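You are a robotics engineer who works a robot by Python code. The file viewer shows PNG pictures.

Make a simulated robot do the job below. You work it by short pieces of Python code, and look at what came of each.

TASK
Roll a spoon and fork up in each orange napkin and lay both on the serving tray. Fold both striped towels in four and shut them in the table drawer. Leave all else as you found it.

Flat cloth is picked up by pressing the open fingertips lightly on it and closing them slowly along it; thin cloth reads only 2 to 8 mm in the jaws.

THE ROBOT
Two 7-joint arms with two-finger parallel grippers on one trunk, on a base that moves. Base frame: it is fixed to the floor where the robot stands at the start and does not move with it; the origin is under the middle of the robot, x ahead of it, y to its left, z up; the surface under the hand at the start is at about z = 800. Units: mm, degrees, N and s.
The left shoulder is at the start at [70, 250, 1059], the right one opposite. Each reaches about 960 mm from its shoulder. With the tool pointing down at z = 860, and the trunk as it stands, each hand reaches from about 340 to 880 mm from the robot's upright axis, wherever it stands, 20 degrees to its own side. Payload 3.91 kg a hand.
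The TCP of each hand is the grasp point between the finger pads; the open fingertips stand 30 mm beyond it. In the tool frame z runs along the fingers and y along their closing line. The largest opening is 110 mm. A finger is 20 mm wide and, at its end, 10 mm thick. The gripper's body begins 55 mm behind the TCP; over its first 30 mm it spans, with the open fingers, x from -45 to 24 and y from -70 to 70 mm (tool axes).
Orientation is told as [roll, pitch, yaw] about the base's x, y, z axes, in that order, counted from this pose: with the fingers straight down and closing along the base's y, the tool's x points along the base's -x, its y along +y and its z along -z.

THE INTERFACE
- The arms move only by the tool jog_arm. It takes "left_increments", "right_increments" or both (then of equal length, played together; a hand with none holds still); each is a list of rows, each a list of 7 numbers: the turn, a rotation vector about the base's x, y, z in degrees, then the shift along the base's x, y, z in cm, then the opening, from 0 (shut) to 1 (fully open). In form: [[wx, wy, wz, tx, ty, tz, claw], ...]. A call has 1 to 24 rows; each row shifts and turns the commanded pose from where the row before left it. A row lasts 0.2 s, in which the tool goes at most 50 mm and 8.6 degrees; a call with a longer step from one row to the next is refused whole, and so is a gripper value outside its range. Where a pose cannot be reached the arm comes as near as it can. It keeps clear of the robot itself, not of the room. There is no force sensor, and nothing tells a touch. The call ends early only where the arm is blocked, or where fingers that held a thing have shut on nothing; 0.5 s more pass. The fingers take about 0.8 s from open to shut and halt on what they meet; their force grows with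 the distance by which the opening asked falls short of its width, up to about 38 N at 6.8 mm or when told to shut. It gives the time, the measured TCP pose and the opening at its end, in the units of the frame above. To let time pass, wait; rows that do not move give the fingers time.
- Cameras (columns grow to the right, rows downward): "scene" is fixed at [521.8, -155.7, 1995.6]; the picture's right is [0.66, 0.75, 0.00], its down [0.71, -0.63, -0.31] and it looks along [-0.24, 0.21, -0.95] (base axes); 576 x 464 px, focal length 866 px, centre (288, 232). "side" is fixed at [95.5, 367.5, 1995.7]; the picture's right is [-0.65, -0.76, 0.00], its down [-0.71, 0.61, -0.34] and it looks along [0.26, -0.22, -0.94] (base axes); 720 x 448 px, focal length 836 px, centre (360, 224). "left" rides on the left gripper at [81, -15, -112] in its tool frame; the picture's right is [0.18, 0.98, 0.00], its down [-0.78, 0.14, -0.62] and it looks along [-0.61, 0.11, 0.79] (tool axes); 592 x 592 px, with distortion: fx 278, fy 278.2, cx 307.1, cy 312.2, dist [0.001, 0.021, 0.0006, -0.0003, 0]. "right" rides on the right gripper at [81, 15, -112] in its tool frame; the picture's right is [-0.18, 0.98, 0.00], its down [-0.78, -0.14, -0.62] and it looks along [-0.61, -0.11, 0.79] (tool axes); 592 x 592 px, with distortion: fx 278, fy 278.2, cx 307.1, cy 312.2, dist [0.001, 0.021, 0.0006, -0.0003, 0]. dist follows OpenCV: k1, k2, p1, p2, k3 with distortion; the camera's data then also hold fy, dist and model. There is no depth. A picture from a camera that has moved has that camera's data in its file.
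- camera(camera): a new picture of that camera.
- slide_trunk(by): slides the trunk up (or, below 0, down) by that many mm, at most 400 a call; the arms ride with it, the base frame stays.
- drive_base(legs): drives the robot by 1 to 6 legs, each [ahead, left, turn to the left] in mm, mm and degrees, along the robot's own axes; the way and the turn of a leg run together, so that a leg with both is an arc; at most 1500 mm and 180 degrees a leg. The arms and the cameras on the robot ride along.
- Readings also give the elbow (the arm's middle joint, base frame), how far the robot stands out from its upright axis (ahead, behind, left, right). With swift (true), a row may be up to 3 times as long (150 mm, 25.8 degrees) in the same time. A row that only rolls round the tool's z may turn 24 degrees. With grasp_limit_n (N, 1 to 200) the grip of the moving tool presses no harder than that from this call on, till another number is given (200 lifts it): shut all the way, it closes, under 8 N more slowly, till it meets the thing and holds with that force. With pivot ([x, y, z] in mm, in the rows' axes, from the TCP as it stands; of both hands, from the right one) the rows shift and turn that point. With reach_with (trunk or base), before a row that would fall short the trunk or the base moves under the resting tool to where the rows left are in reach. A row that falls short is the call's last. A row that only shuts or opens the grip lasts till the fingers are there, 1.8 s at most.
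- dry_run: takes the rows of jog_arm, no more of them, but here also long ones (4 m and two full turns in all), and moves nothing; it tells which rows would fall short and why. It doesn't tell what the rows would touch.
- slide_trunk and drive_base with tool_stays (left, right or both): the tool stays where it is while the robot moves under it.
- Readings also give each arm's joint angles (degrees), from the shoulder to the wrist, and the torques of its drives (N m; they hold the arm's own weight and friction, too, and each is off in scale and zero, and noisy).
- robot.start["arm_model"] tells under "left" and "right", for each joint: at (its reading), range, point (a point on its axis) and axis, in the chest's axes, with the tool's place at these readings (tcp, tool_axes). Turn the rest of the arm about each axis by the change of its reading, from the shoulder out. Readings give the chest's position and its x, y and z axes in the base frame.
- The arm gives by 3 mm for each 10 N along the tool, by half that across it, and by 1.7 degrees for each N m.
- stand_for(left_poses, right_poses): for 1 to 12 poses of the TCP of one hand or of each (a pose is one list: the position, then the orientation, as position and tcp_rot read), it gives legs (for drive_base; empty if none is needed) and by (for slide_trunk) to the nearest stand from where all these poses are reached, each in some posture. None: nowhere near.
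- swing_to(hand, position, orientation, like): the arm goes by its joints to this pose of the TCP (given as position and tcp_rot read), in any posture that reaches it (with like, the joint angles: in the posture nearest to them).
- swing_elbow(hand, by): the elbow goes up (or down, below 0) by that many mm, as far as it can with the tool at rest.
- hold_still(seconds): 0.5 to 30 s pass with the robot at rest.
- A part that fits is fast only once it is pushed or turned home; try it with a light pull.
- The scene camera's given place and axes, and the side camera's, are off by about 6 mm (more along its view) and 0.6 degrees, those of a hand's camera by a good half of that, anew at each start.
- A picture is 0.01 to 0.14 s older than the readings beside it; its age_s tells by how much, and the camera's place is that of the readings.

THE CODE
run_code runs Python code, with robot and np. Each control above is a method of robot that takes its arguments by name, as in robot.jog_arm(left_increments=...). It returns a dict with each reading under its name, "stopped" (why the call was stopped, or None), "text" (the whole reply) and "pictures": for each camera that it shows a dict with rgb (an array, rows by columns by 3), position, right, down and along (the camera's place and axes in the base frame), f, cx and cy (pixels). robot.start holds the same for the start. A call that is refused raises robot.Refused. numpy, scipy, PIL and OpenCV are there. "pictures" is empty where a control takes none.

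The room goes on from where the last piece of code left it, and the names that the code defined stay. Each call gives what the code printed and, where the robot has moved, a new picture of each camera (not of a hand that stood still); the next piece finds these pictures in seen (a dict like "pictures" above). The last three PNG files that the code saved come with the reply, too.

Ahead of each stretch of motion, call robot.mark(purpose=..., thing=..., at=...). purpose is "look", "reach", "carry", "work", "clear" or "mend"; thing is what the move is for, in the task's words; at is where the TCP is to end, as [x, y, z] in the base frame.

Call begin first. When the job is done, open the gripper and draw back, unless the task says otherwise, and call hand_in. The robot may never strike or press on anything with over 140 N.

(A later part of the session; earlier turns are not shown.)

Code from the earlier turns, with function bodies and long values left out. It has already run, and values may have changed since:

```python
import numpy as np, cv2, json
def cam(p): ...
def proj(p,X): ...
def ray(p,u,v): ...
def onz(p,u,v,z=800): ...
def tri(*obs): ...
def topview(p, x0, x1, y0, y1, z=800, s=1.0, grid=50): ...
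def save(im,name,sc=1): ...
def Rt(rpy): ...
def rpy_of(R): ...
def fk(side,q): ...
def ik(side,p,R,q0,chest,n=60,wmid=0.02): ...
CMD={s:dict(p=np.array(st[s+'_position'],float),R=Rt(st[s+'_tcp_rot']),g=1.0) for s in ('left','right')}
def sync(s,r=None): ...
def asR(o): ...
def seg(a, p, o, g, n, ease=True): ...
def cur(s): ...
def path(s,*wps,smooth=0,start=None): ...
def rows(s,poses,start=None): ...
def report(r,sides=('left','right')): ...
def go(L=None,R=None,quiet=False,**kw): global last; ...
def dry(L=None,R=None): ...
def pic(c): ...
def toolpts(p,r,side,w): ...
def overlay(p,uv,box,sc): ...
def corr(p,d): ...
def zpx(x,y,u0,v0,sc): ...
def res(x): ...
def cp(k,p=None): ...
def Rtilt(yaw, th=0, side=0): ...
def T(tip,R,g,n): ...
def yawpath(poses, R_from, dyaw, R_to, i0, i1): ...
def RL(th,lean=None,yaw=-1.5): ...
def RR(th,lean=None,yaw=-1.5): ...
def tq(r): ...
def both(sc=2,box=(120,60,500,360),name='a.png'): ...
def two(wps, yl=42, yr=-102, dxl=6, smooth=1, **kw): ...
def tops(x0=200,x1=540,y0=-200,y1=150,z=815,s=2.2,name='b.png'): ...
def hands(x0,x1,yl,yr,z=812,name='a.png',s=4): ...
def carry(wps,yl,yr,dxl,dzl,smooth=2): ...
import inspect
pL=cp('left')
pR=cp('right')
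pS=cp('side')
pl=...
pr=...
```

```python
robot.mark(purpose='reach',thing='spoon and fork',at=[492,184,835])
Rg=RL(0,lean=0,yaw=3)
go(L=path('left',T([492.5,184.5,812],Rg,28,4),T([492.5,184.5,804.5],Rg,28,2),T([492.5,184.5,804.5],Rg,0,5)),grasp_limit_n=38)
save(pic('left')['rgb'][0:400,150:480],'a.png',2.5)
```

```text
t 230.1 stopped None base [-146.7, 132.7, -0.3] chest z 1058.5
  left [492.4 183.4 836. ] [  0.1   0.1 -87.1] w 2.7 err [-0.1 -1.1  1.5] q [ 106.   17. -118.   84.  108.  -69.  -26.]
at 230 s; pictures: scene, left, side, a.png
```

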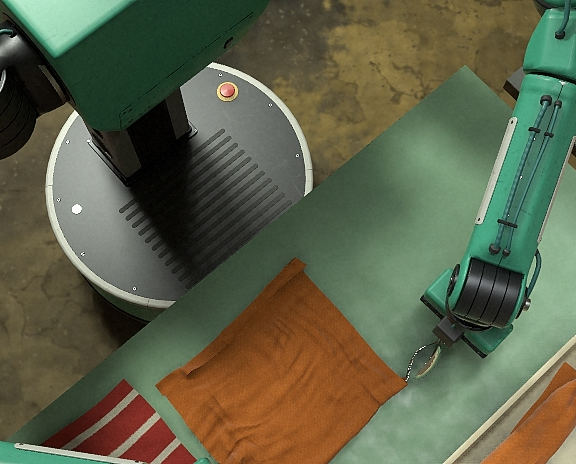

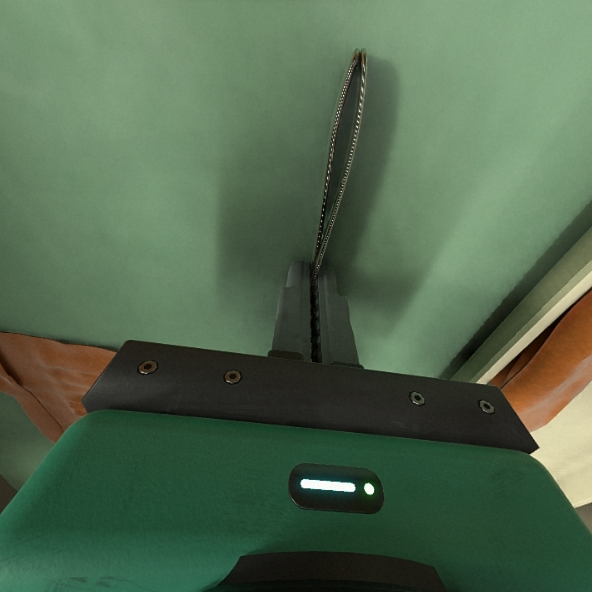

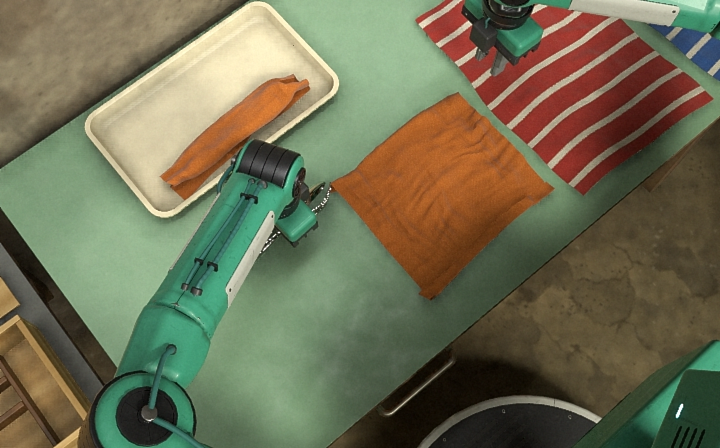

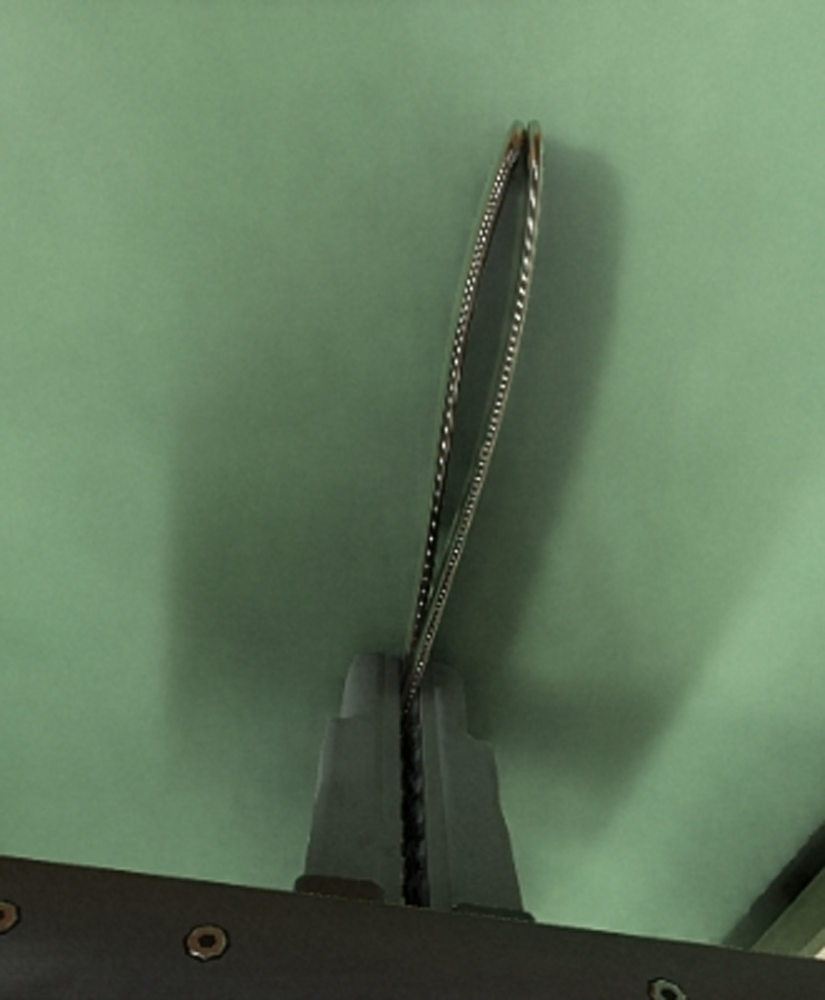

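```python
robot.mark(purpose='carry',thing='spoon and fork',at=[421,-47,836])
R45=RL(45,lean=0,yaw=0)
pl=path('left',T([492,180,835],Rg,0,3),T([465,60,848],RL(20,lean=0,yaw=1.5),0,5),T([443,-46,834],R45,0,5),T([442,-46,815],R45,0,3),smooth=1)
dry(L=pl)
go(L=pl)
save(pic('left')['rgb'][0:400,100:500],'a.png',2.5)
tops(250,560,-230,120,z=812,s=2.4)
```

```text
every row is in reach
t 233.8 stopped None base [-146.7, 132.7, -0.3] chest z 1059.2
  left [420.  -47.3 837.1] [ 45.1   0.2 -90. ] w 2.7 err [-0.8 -1.3  0.9] q [ 106.  -12. -118.   92.   59.  -73.   26.]
at 234 s; pictures: scene, left, side, a.png, b.png
```

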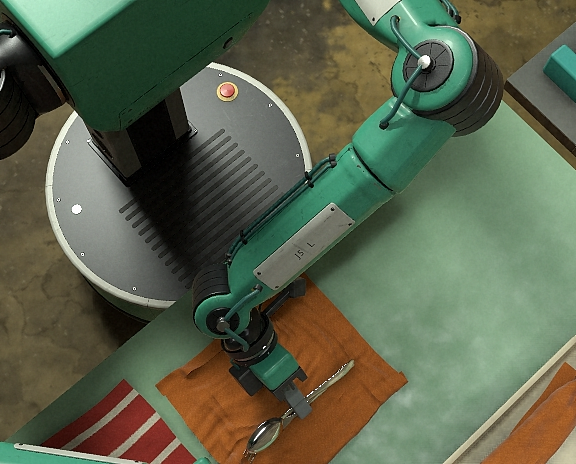

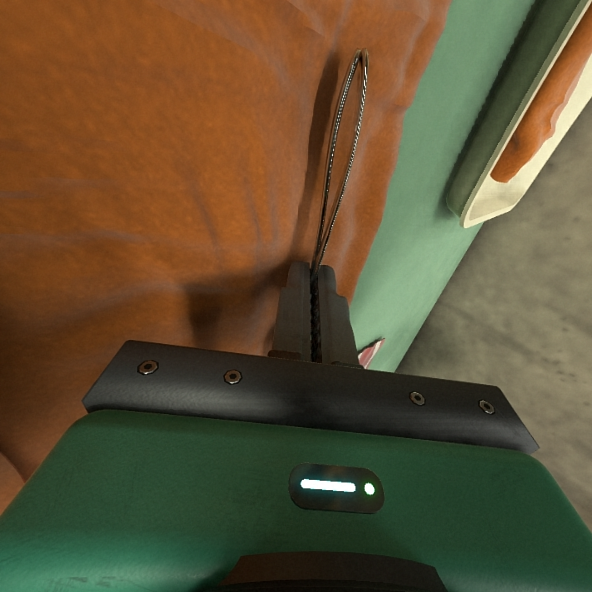

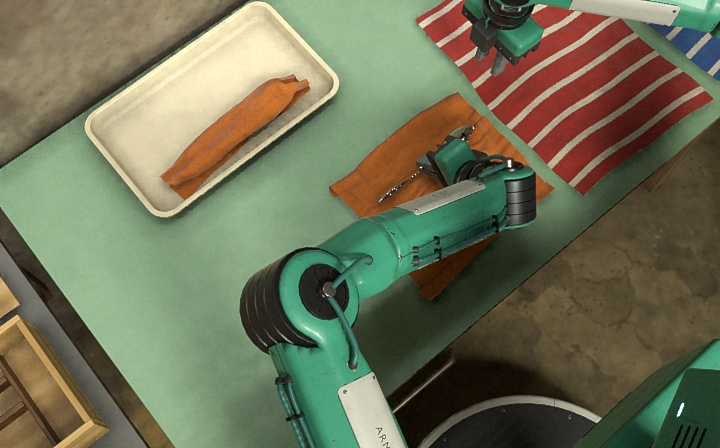

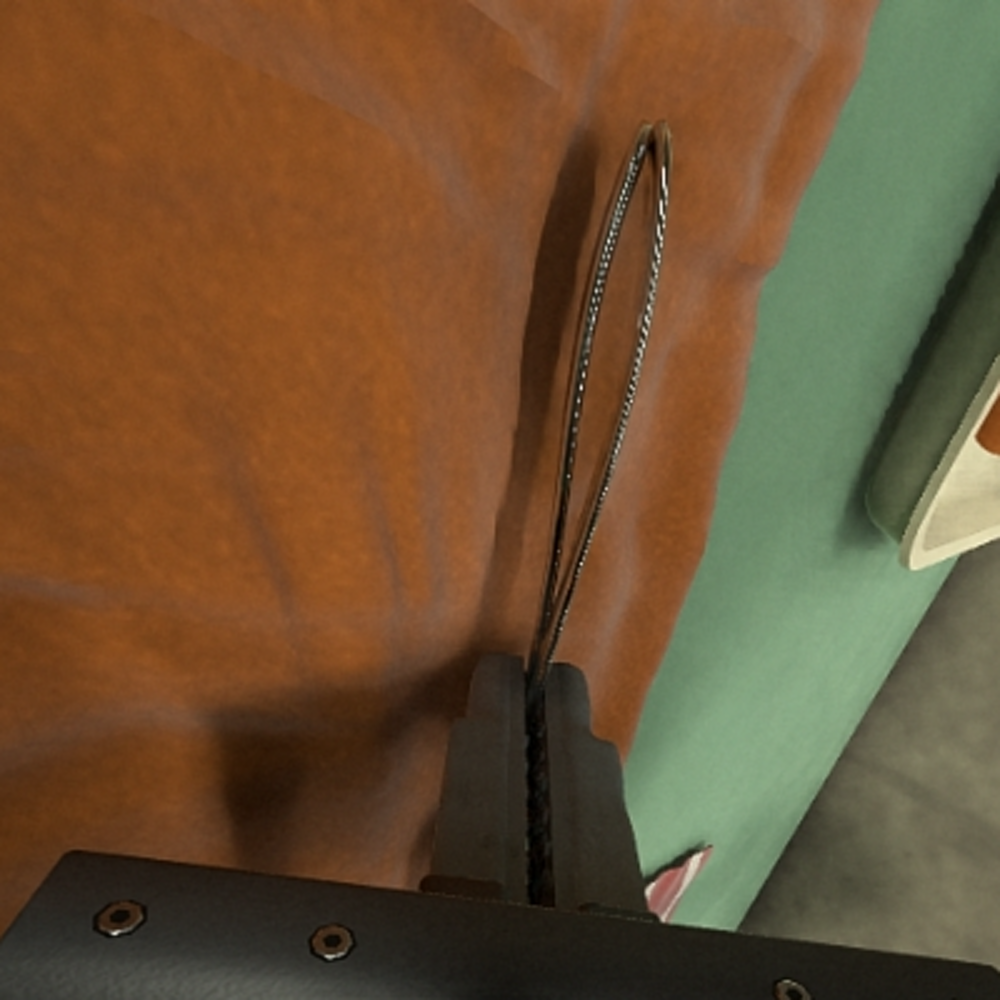

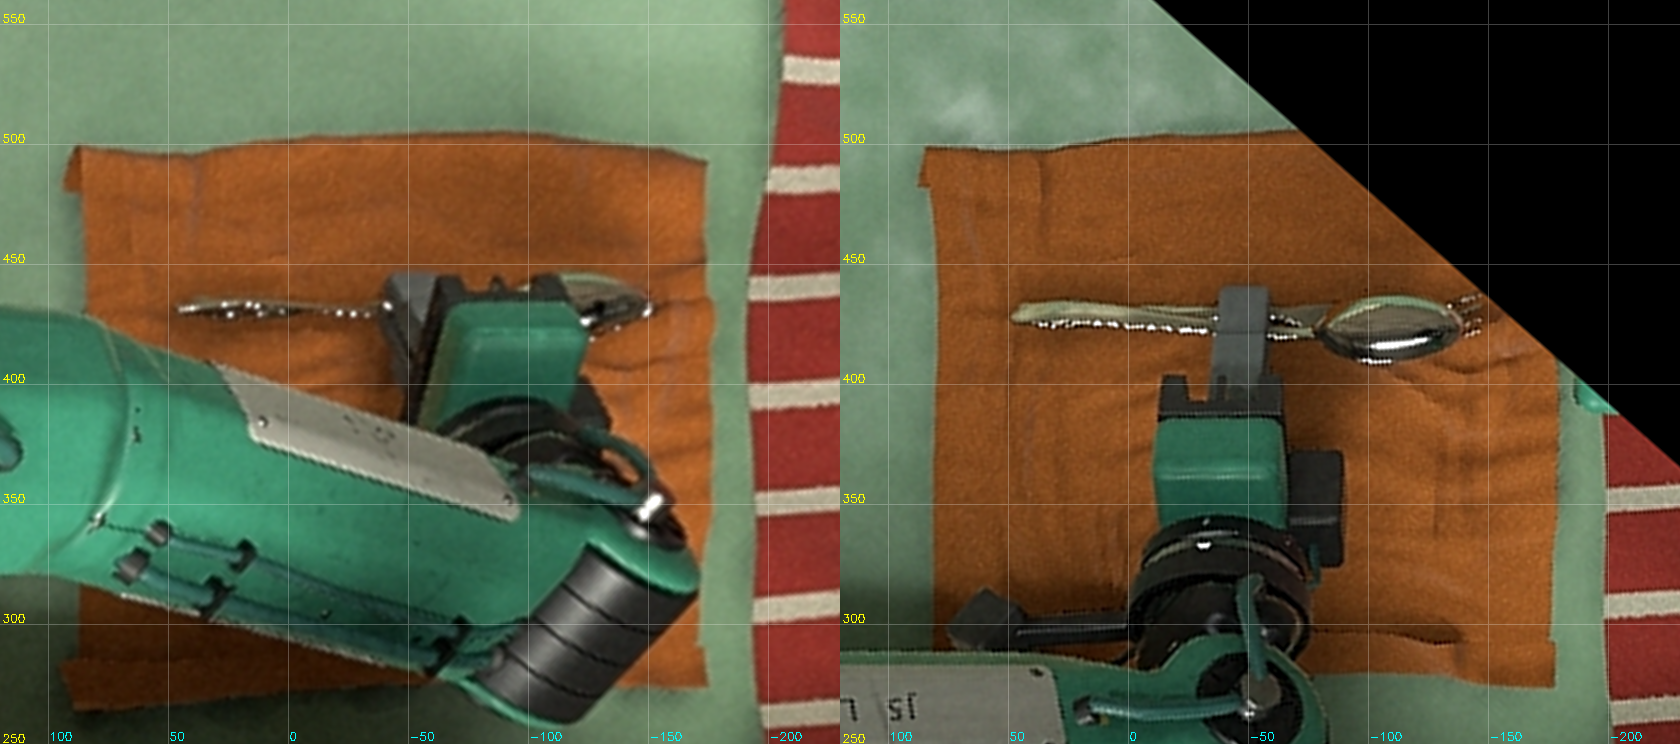

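```python
robot.mark(purpose='clear',thing='spoon and fork',at=[484,24,865])
pl=path('left',T([441,-42,813],R45,0,2),T([445,-42,817],R45,15,3),T([424,-42,838],R45,15,4))
pl+=path('left',T([420,-30,870],RL(30),20,3),T([470,18,872],RL(8),24,4),T([484,24,838],RL(0),24,4),smooth=1,start=pl[-1])
pr=[cur('right')]*13
pr+=path('right',T([480,-135,868],RR(0),24,3),T([485,-118,838],RR(0),24,4),smooth=1)
go(L=pl,R=pr)
hands(380,540,24,-118,z=806)
tops(250,560,-230,120,z=812,s=2.4)
```

```text
t 238.9 stopped None base [-146.7, 132.7, -0.3] chest z 1058.1
  left [482.9  23.6 868.8] [  0.2  -1.9 -91.6] w 22.5 err [-1.1 -1.4  0.8] q [  98.    0. -102.   70.  102.  -80.  -24.]
  right [ 484.2 -119.8  868.7] [-0.1 -2.2 88.6] w 23.1 err [-0.8 -0.8  0.7] q [ 96.  45. -98.  94.  95. -84. -40.]
at 239 s; pictures: scene, right, left, side, a.png, b.png
```

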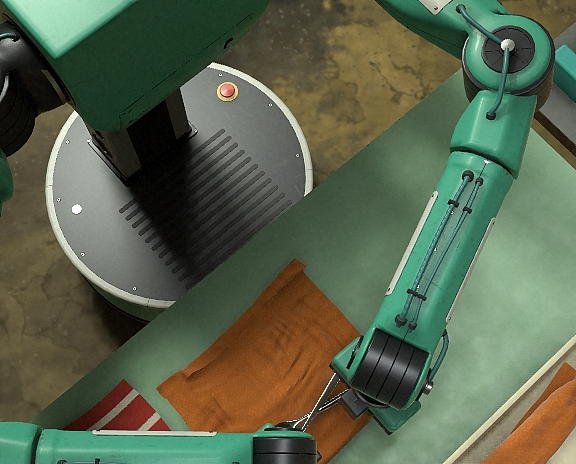

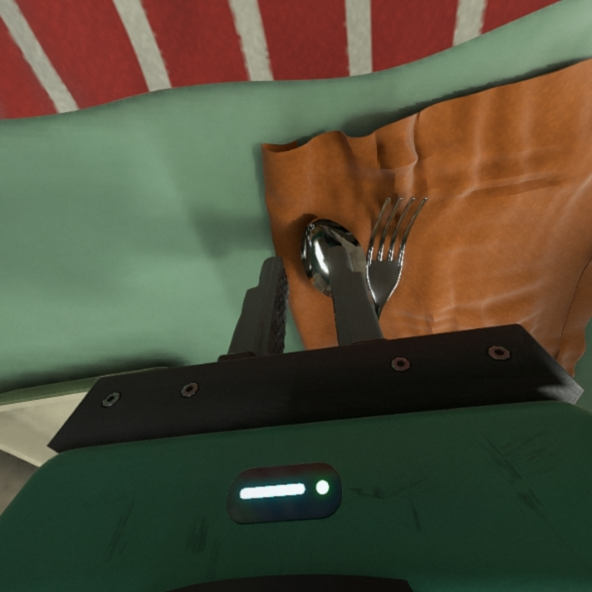

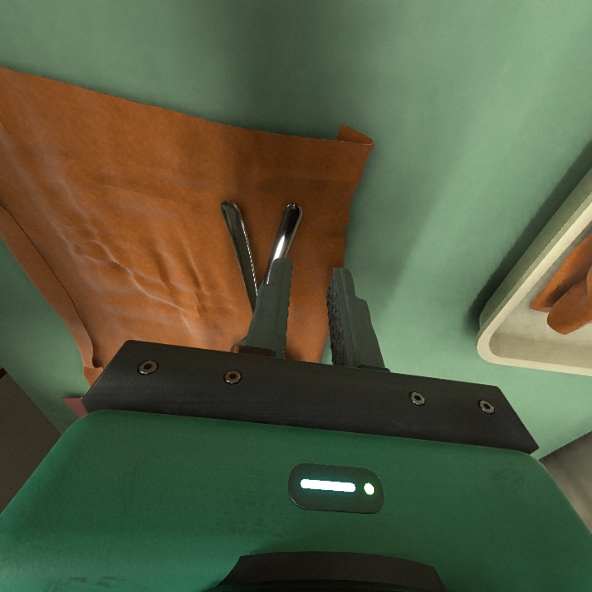

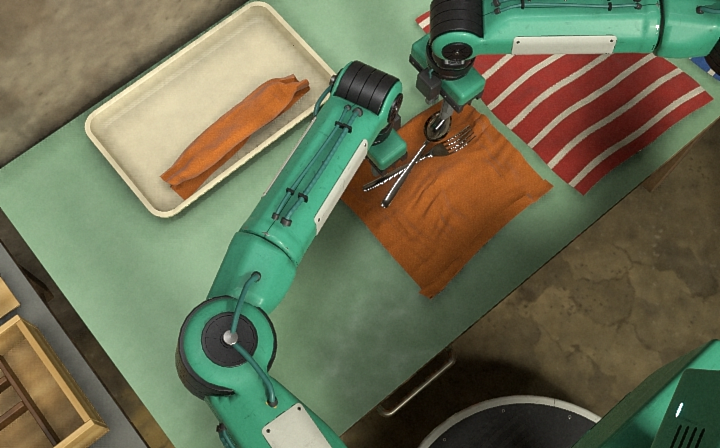

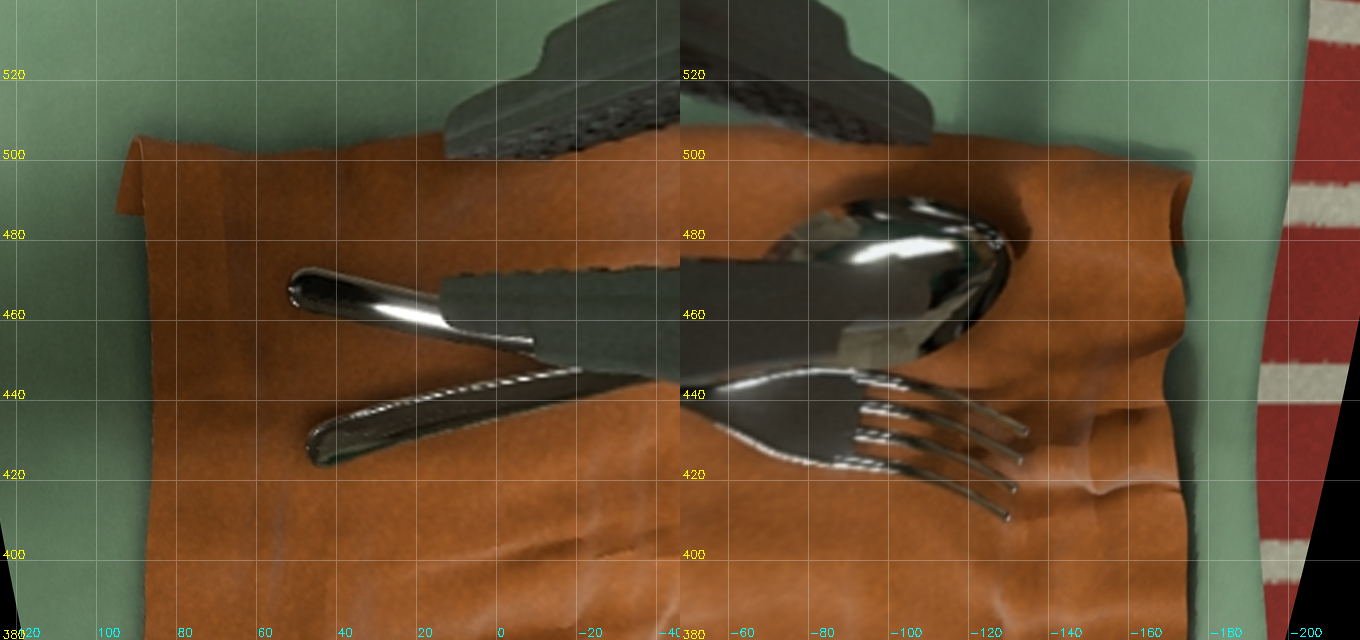

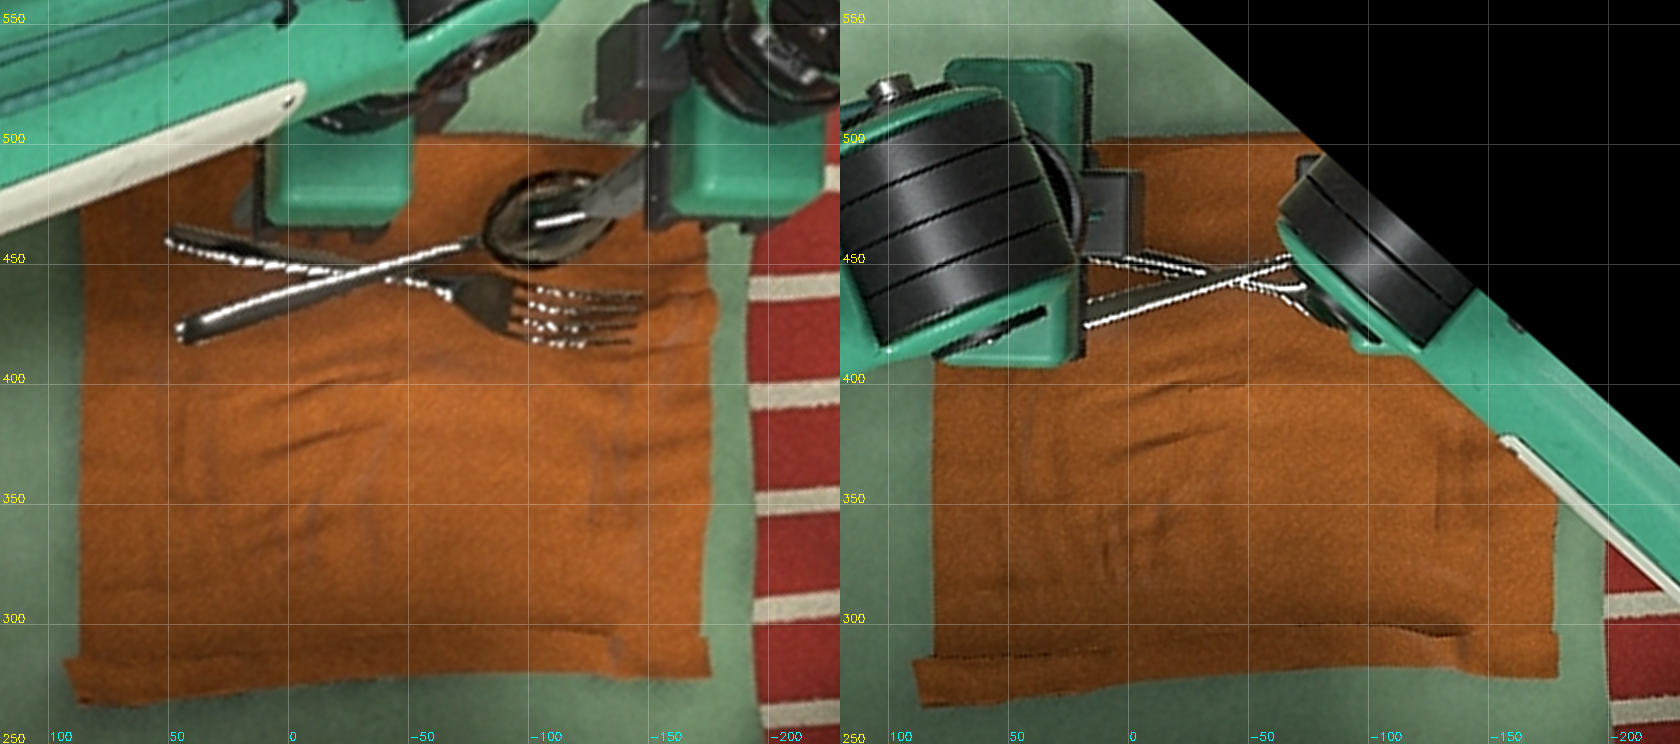

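```python
save(pic('right')['rgb'][170:350,260:460],'a.png',5)
save(pic('left')['rgb'][170:350,190:390],'b.png',5)
save(np.hstack([topview(cp('side'),390,520,-170,80,z=815,s=3.6,grid=20),topview(cp('scene'),390,520,-170,80,z=815,s=3.6,grid=20)]),'c.png')
```

```text
at 239 s; pictures: a.png, b.png, c.png
```

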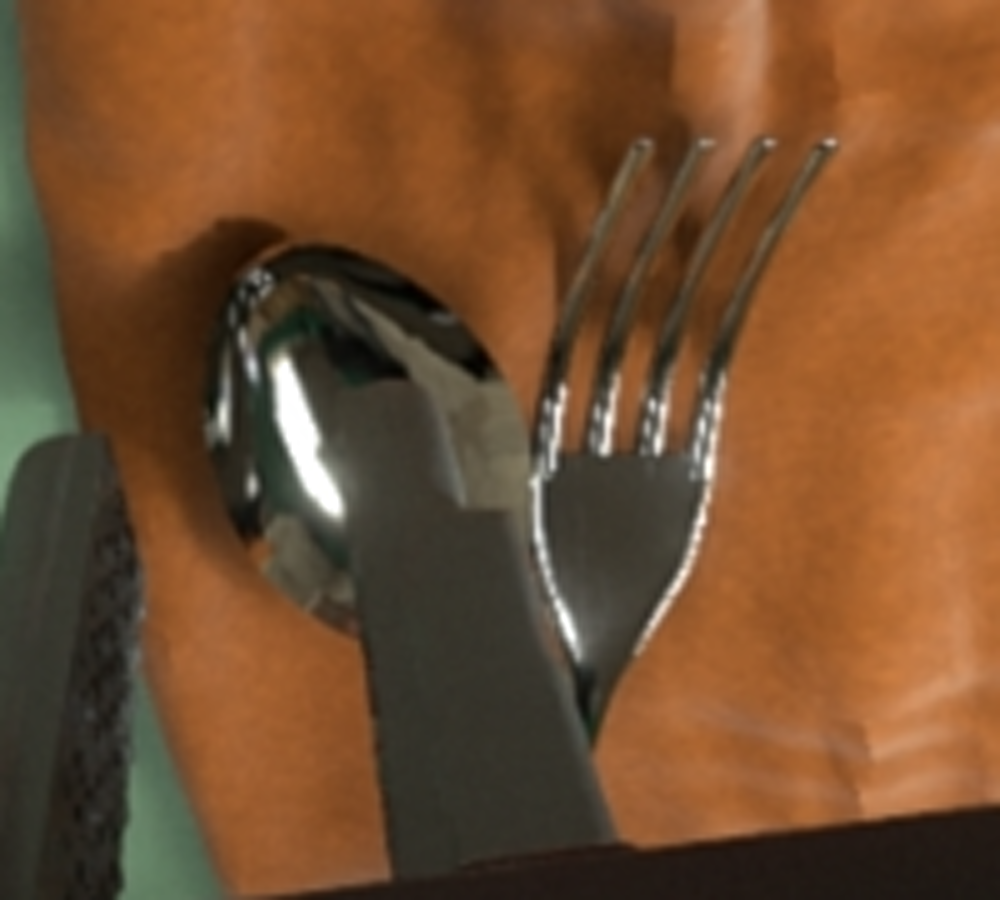

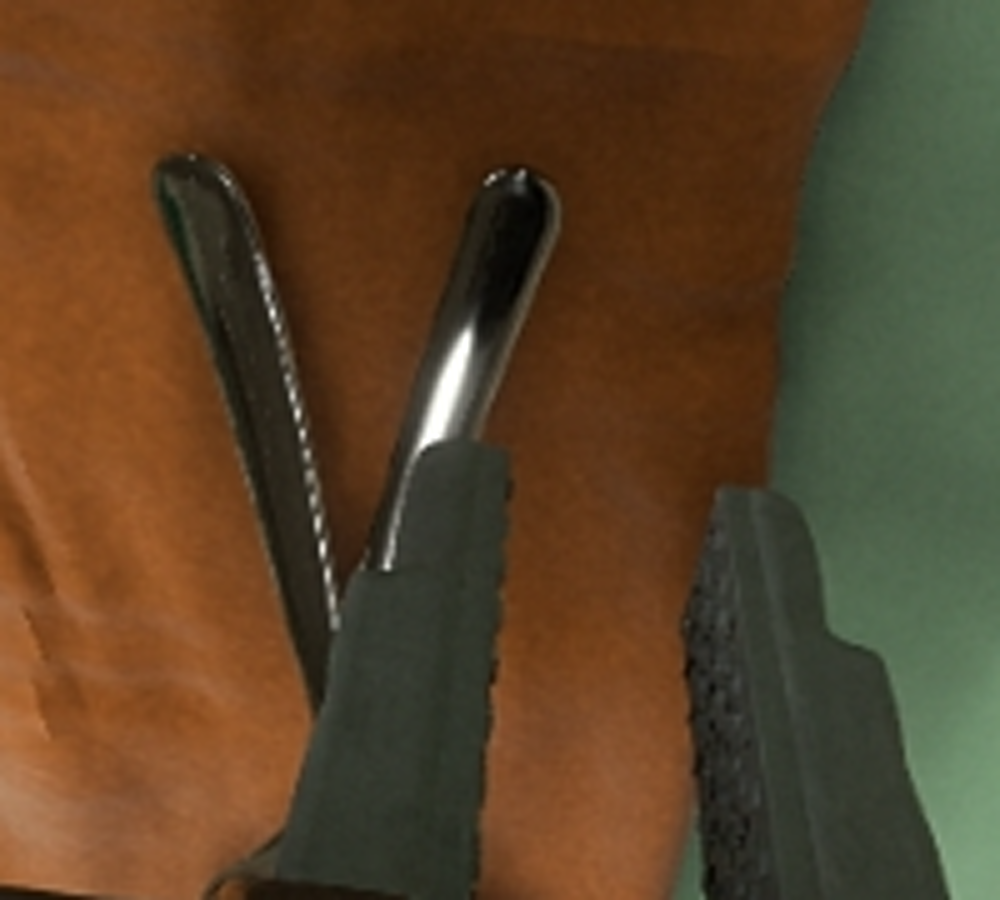

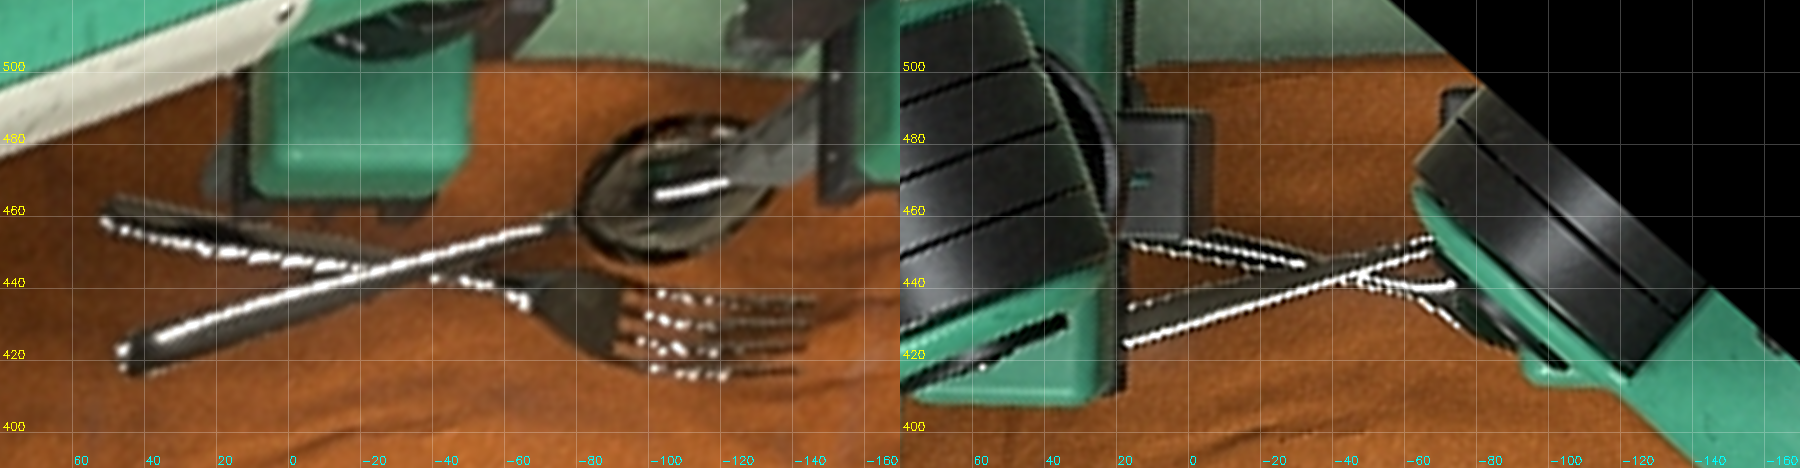

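```python
robot.mark(purpose='mend',thing='fork',at=[452,40,835])
R0=RL(0,lean=2,yaw=0)
pl=path('left',T([486,39,815],R0,0,3),T([485,39,804.7],R0,0,2),T([452,39,804.7],R0,0,5),T([458,50,845],R0,12,2),T([484,105,860],RL(0),24,3))
Rs=RR(0,lean=0,yaw=14)
pr=[cur('right')]*11
pr+=path('right',T([452,-64,850],Rs,18,5))
go(L=pl,R=pr)
save(np.hstack([topview(cp('side'),390,520,-170,80,z=815,s=3.6,grid=20),topview(cp('scene'),390,520,-170,80,z=815,s=3.6,grid=20)]),'c.png')
save(topview(cp('right'),390,520,-170,80,z=815,s=6,grid=20),'a.png')
```

```text
Traceback (most recent call last):
  File "code79", line 8, in <module>
    go(L=pl,R=pr)
    ~~^^^^^^^^^^^
  File "code4", line 47, in go
    assert np.linalg.norm(rr[:,:3],axis=1).max()<=8.6,('turn',s,np.linalg.norm(rr[:,:3],axis=1).round(1))
           ^^^^^^^^^^^^^^^^^^^^^^^^^^^^^^^^^^^^^^^^^^
AssertionError: ('turn', 'left', array([ 0.4,  0.6,  0.4,  0. ,  0. ,  0. ,  0. ,  0. ,  0. ,  0. ,  0. ,  0. , 27.1, 37.3, 27.1,  0. ]))
at 239 s; pictures: none, as the robot has not moved
```

```python
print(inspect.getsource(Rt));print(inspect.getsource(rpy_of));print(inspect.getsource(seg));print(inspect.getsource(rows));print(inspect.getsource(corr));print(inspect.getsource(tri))
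R0=np.diag([-1.,1.,-1.])
print(np.round(RL(0),3));print(np.round(CMD['left']['R'],3))
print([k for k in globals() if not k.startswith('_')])
```

```text
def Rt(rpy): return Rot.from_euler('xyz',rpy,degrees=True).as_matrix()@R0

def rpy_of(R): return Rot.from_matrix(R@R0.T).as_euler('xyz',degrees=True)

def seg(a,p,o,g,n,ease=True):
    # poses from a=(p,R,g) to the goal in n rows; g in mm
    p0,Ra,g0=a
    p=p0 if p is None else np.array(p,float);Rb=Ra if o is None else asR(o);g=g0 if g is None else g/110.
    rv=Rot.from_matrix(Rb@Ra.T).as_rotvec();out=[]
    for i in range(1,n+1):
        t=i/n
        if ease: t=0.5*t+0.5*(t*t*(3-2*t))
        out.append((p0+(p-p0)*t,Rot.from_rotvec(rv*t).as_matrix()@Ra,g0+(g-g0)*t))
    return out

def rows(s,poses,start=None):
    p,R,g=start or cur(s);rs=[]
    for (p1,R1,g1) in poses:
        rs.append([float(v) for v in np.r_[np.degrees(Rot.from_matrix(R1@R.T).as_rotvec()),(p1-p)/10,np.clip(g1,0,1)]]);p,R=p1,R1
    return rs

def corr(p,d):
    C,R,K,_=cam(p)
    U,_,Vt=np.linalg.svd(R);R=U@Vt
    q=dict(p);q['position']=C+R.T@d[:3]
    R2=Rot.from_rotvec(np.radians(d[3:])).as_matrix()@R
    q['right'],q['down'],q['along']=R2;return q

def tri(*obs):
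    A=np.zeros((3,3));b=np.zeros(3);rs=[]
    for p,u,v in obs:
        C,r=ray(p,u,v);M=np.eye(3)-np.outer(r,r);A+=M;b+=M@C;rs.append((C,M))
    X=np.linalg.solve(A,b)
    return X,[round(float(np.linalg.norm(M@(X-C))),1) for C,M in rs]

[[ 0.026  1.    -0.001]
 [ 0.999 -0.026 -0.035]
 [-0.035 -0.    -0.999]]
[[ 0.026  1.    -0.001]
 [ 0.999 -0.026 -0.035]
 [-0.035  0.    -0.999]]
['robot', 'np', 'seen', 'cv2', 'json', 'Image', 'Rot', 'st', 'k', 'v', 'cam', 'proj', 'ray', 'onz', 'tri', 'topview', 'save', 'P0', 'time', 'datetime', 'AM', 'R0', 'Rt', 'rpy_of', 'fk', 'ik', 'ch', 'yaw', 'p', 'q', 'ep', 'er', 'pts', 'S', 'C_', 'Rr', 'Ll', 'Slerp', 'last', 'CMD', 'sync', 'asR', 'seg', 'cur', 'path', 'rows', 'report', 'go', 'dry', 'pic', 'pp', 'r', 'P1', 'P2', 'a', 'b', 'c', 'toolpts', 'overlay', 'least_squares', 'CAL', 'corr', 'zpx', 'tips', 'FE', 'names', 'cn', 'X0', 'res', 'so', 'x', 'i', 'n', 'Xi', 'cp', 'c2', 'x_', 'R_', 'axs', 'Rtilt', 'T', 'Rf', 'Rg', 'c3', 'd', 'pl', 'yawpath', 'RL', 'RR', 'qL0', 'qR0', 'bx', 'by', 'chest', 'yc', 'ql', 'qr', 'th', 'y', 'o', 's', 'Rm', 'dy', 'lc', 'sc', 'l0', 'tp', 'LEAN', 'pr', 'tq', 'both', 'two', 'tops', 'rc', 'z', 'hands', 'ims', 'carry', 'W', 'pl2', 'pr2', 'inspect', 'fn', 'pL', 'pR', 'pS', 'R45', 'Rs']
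at 239 s; pictures: none, as the robot has not moved
```

```python
Rv=RL(0,lean=2,yaw=0)
pl=path('left',T([486,39,815],Rv,0,3),T([485,39,804.7],Rv,0,2),T([452,39,804.7],Rv,0,5),T([458,50,845],Rv,12,2),T([484,105,860],RL(0),24,3))
Rs=RR(0,lean=0,yaw=14)
pr=[cur('right')]*11
pr+=path('right',T([452,-64,850],Rs,18,5))
go(L=pl,R=pr)
save(np.hstack([topview(cp('side'),390,520,-170,80,z=815,s=3.6,grid=20),topview(cp('scene'),390,520,-170,80,z=815,s=3.6,grid=20)]),'c.png')
save(np.vstack([topview(cp('right'),390,520,-170,80,z=815,s=5,grid=20),topview(cp('left'),390,520,-170,80,z=812,s=5,grid=20)]),'a.png')
```

```text
t 242.7 stopped None base [-146.7, 132.6, -0.3] chest z 1057.2
  left [483.3 104.7 890.3] [  0.2  -2.  -91.5] w 24.0 err [-0.7 -1.3  0.3] q [ 101.   12. -102.   80.  102.  -81.  -25.]
  right [451.8 -64.1 880.4] [  0.1   0.  104. ] w 17.1 err [-0.2 -0.1  0.4] q [ 98.  41. -99. 100.  95. -86. -46.]
at 243 s; pictures: scene, right, left, side, c.png, a.png
```

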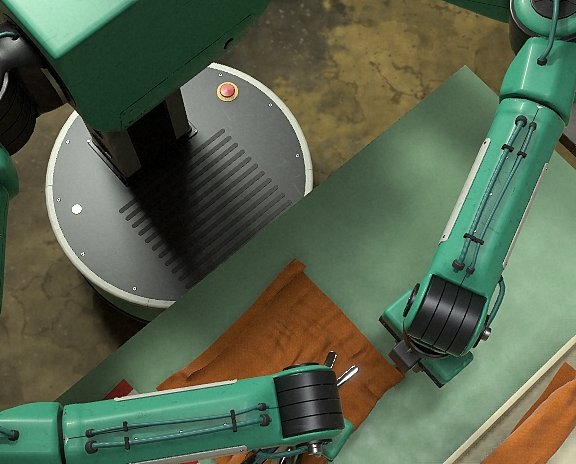

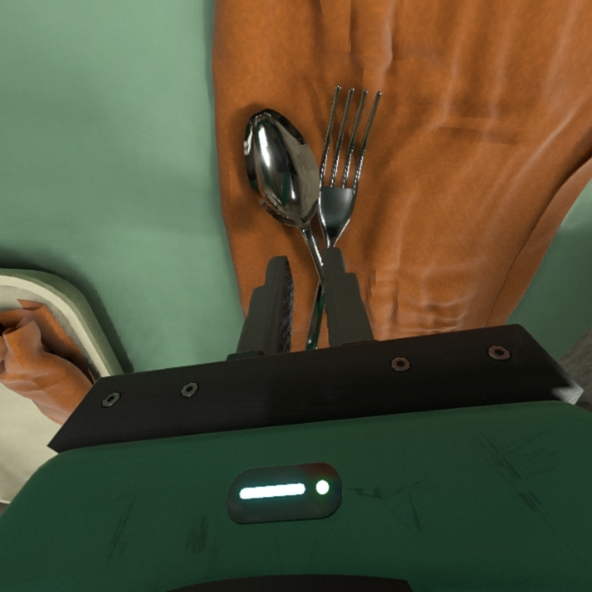

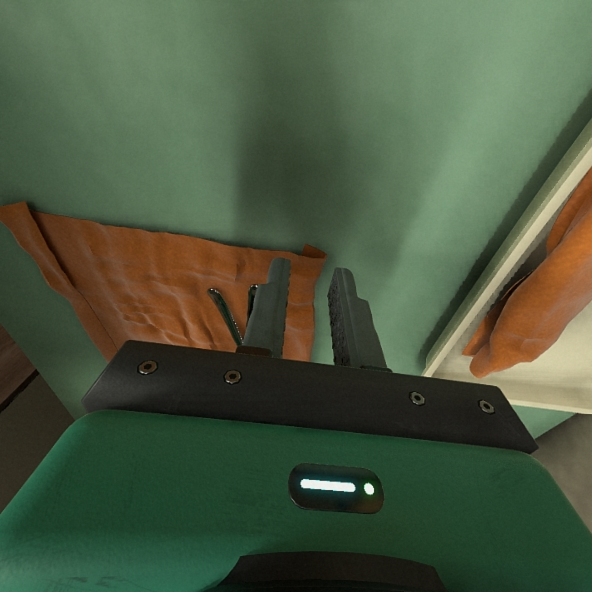

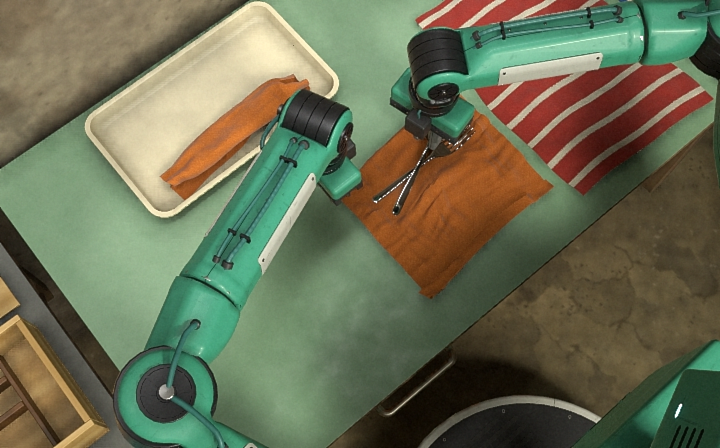

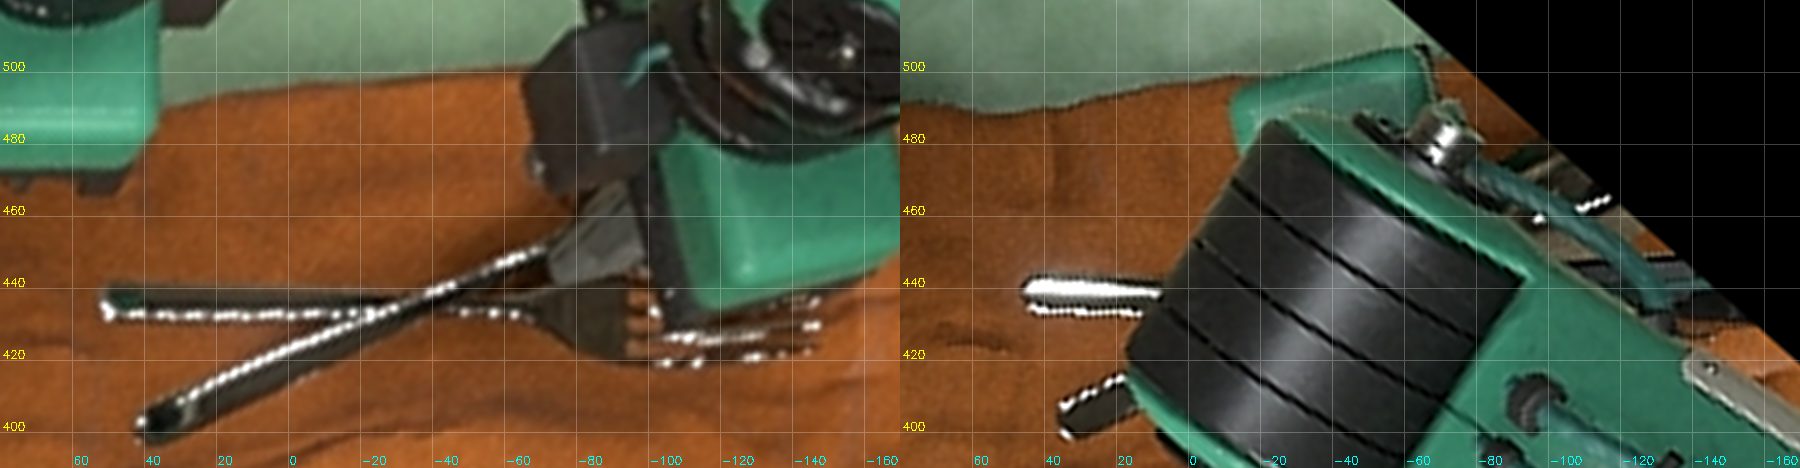

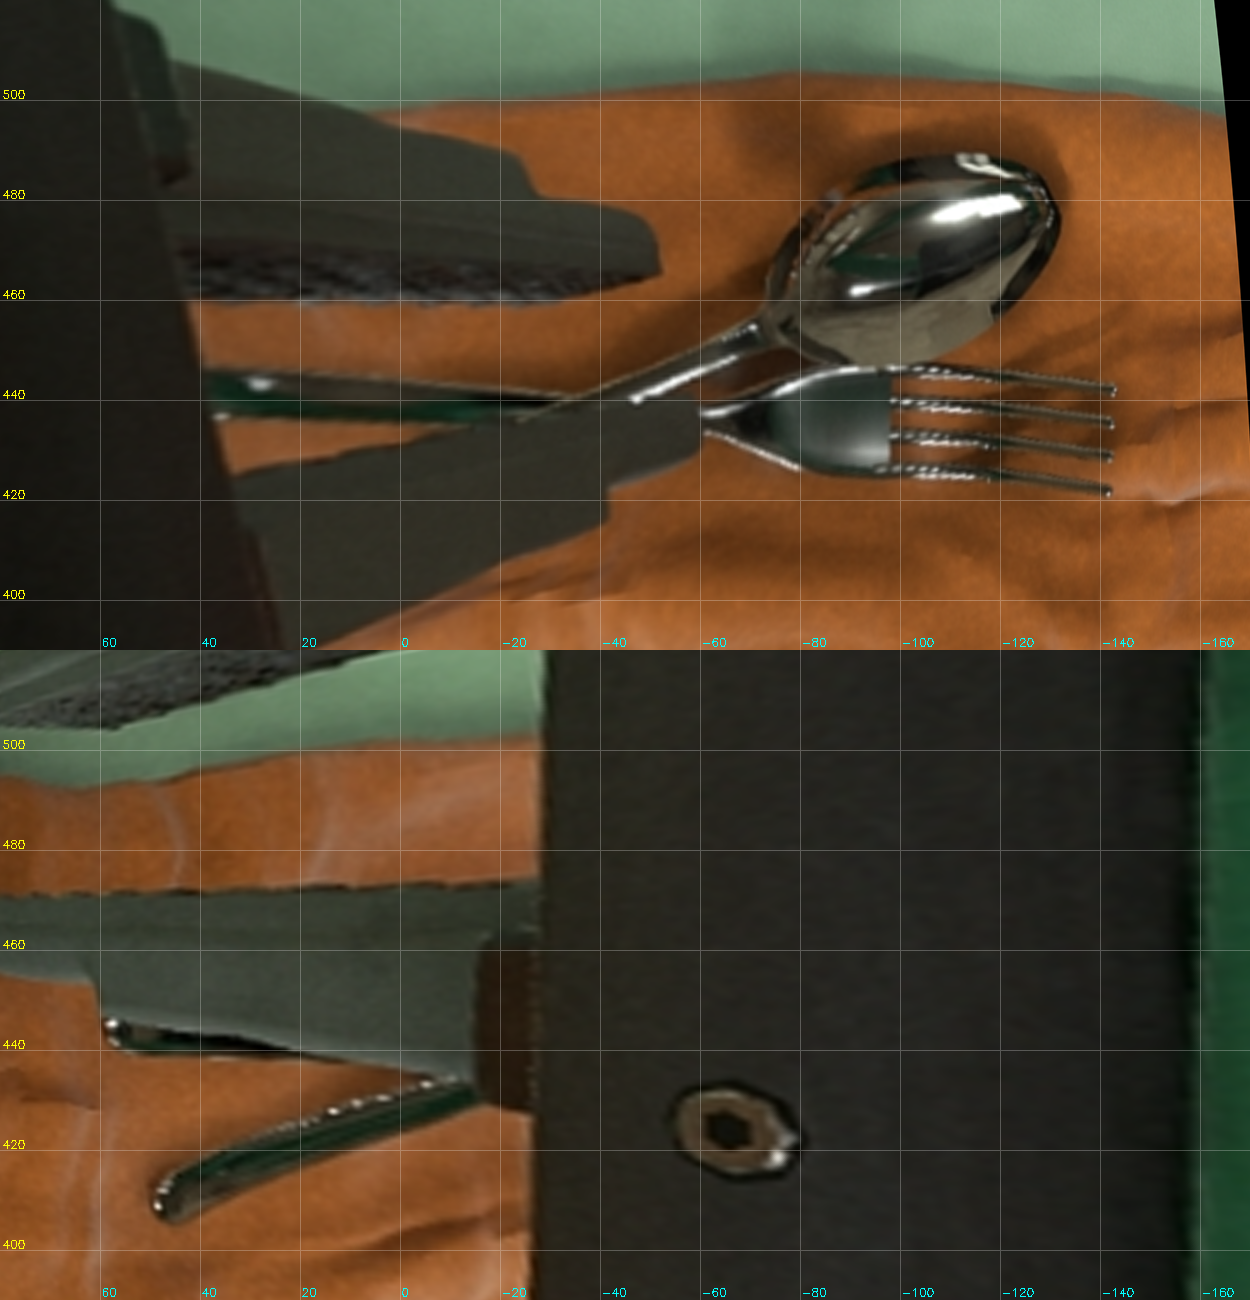

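```python
robot.mark(purpose='mend',thing='spoon',at=[420,18,835])
Rs=RL(0,lean=0,yaw=22)
pr=path('right',T([484,-150,862],RR(0),24,5))
pl=path('left',T([419,20,832],Rs,17,7))
go(L=pl,R=pr)
save(np.vstack([topview(cp('right'),390,520,-170,80,z=812,s=5,grid=20),topview(cp('left'),390,520,-170,80,z=808,s=5,grid=20)]),'a.png')
```

```text
t 244.5 stopped None base [-146.7, 132.7, -0.3] chest z 1058.2
  left [418.1  18.6 862.4] [  0.1   0.  -68.1] w 18.0 err [-0.9 -1.4  0.4] q [ 100.    2. -104.   82.  102.  -78.   10.]
  right [ 484.3 -151.4  892.2] [-0.3 -2.  88.8] w 23.1 err [ 0.3 -0.4  0.2] q [ 98.  48. -97.  93.  96. -87. -44.]
at 245 s; pictures: scene, right, left, side, a.png
```

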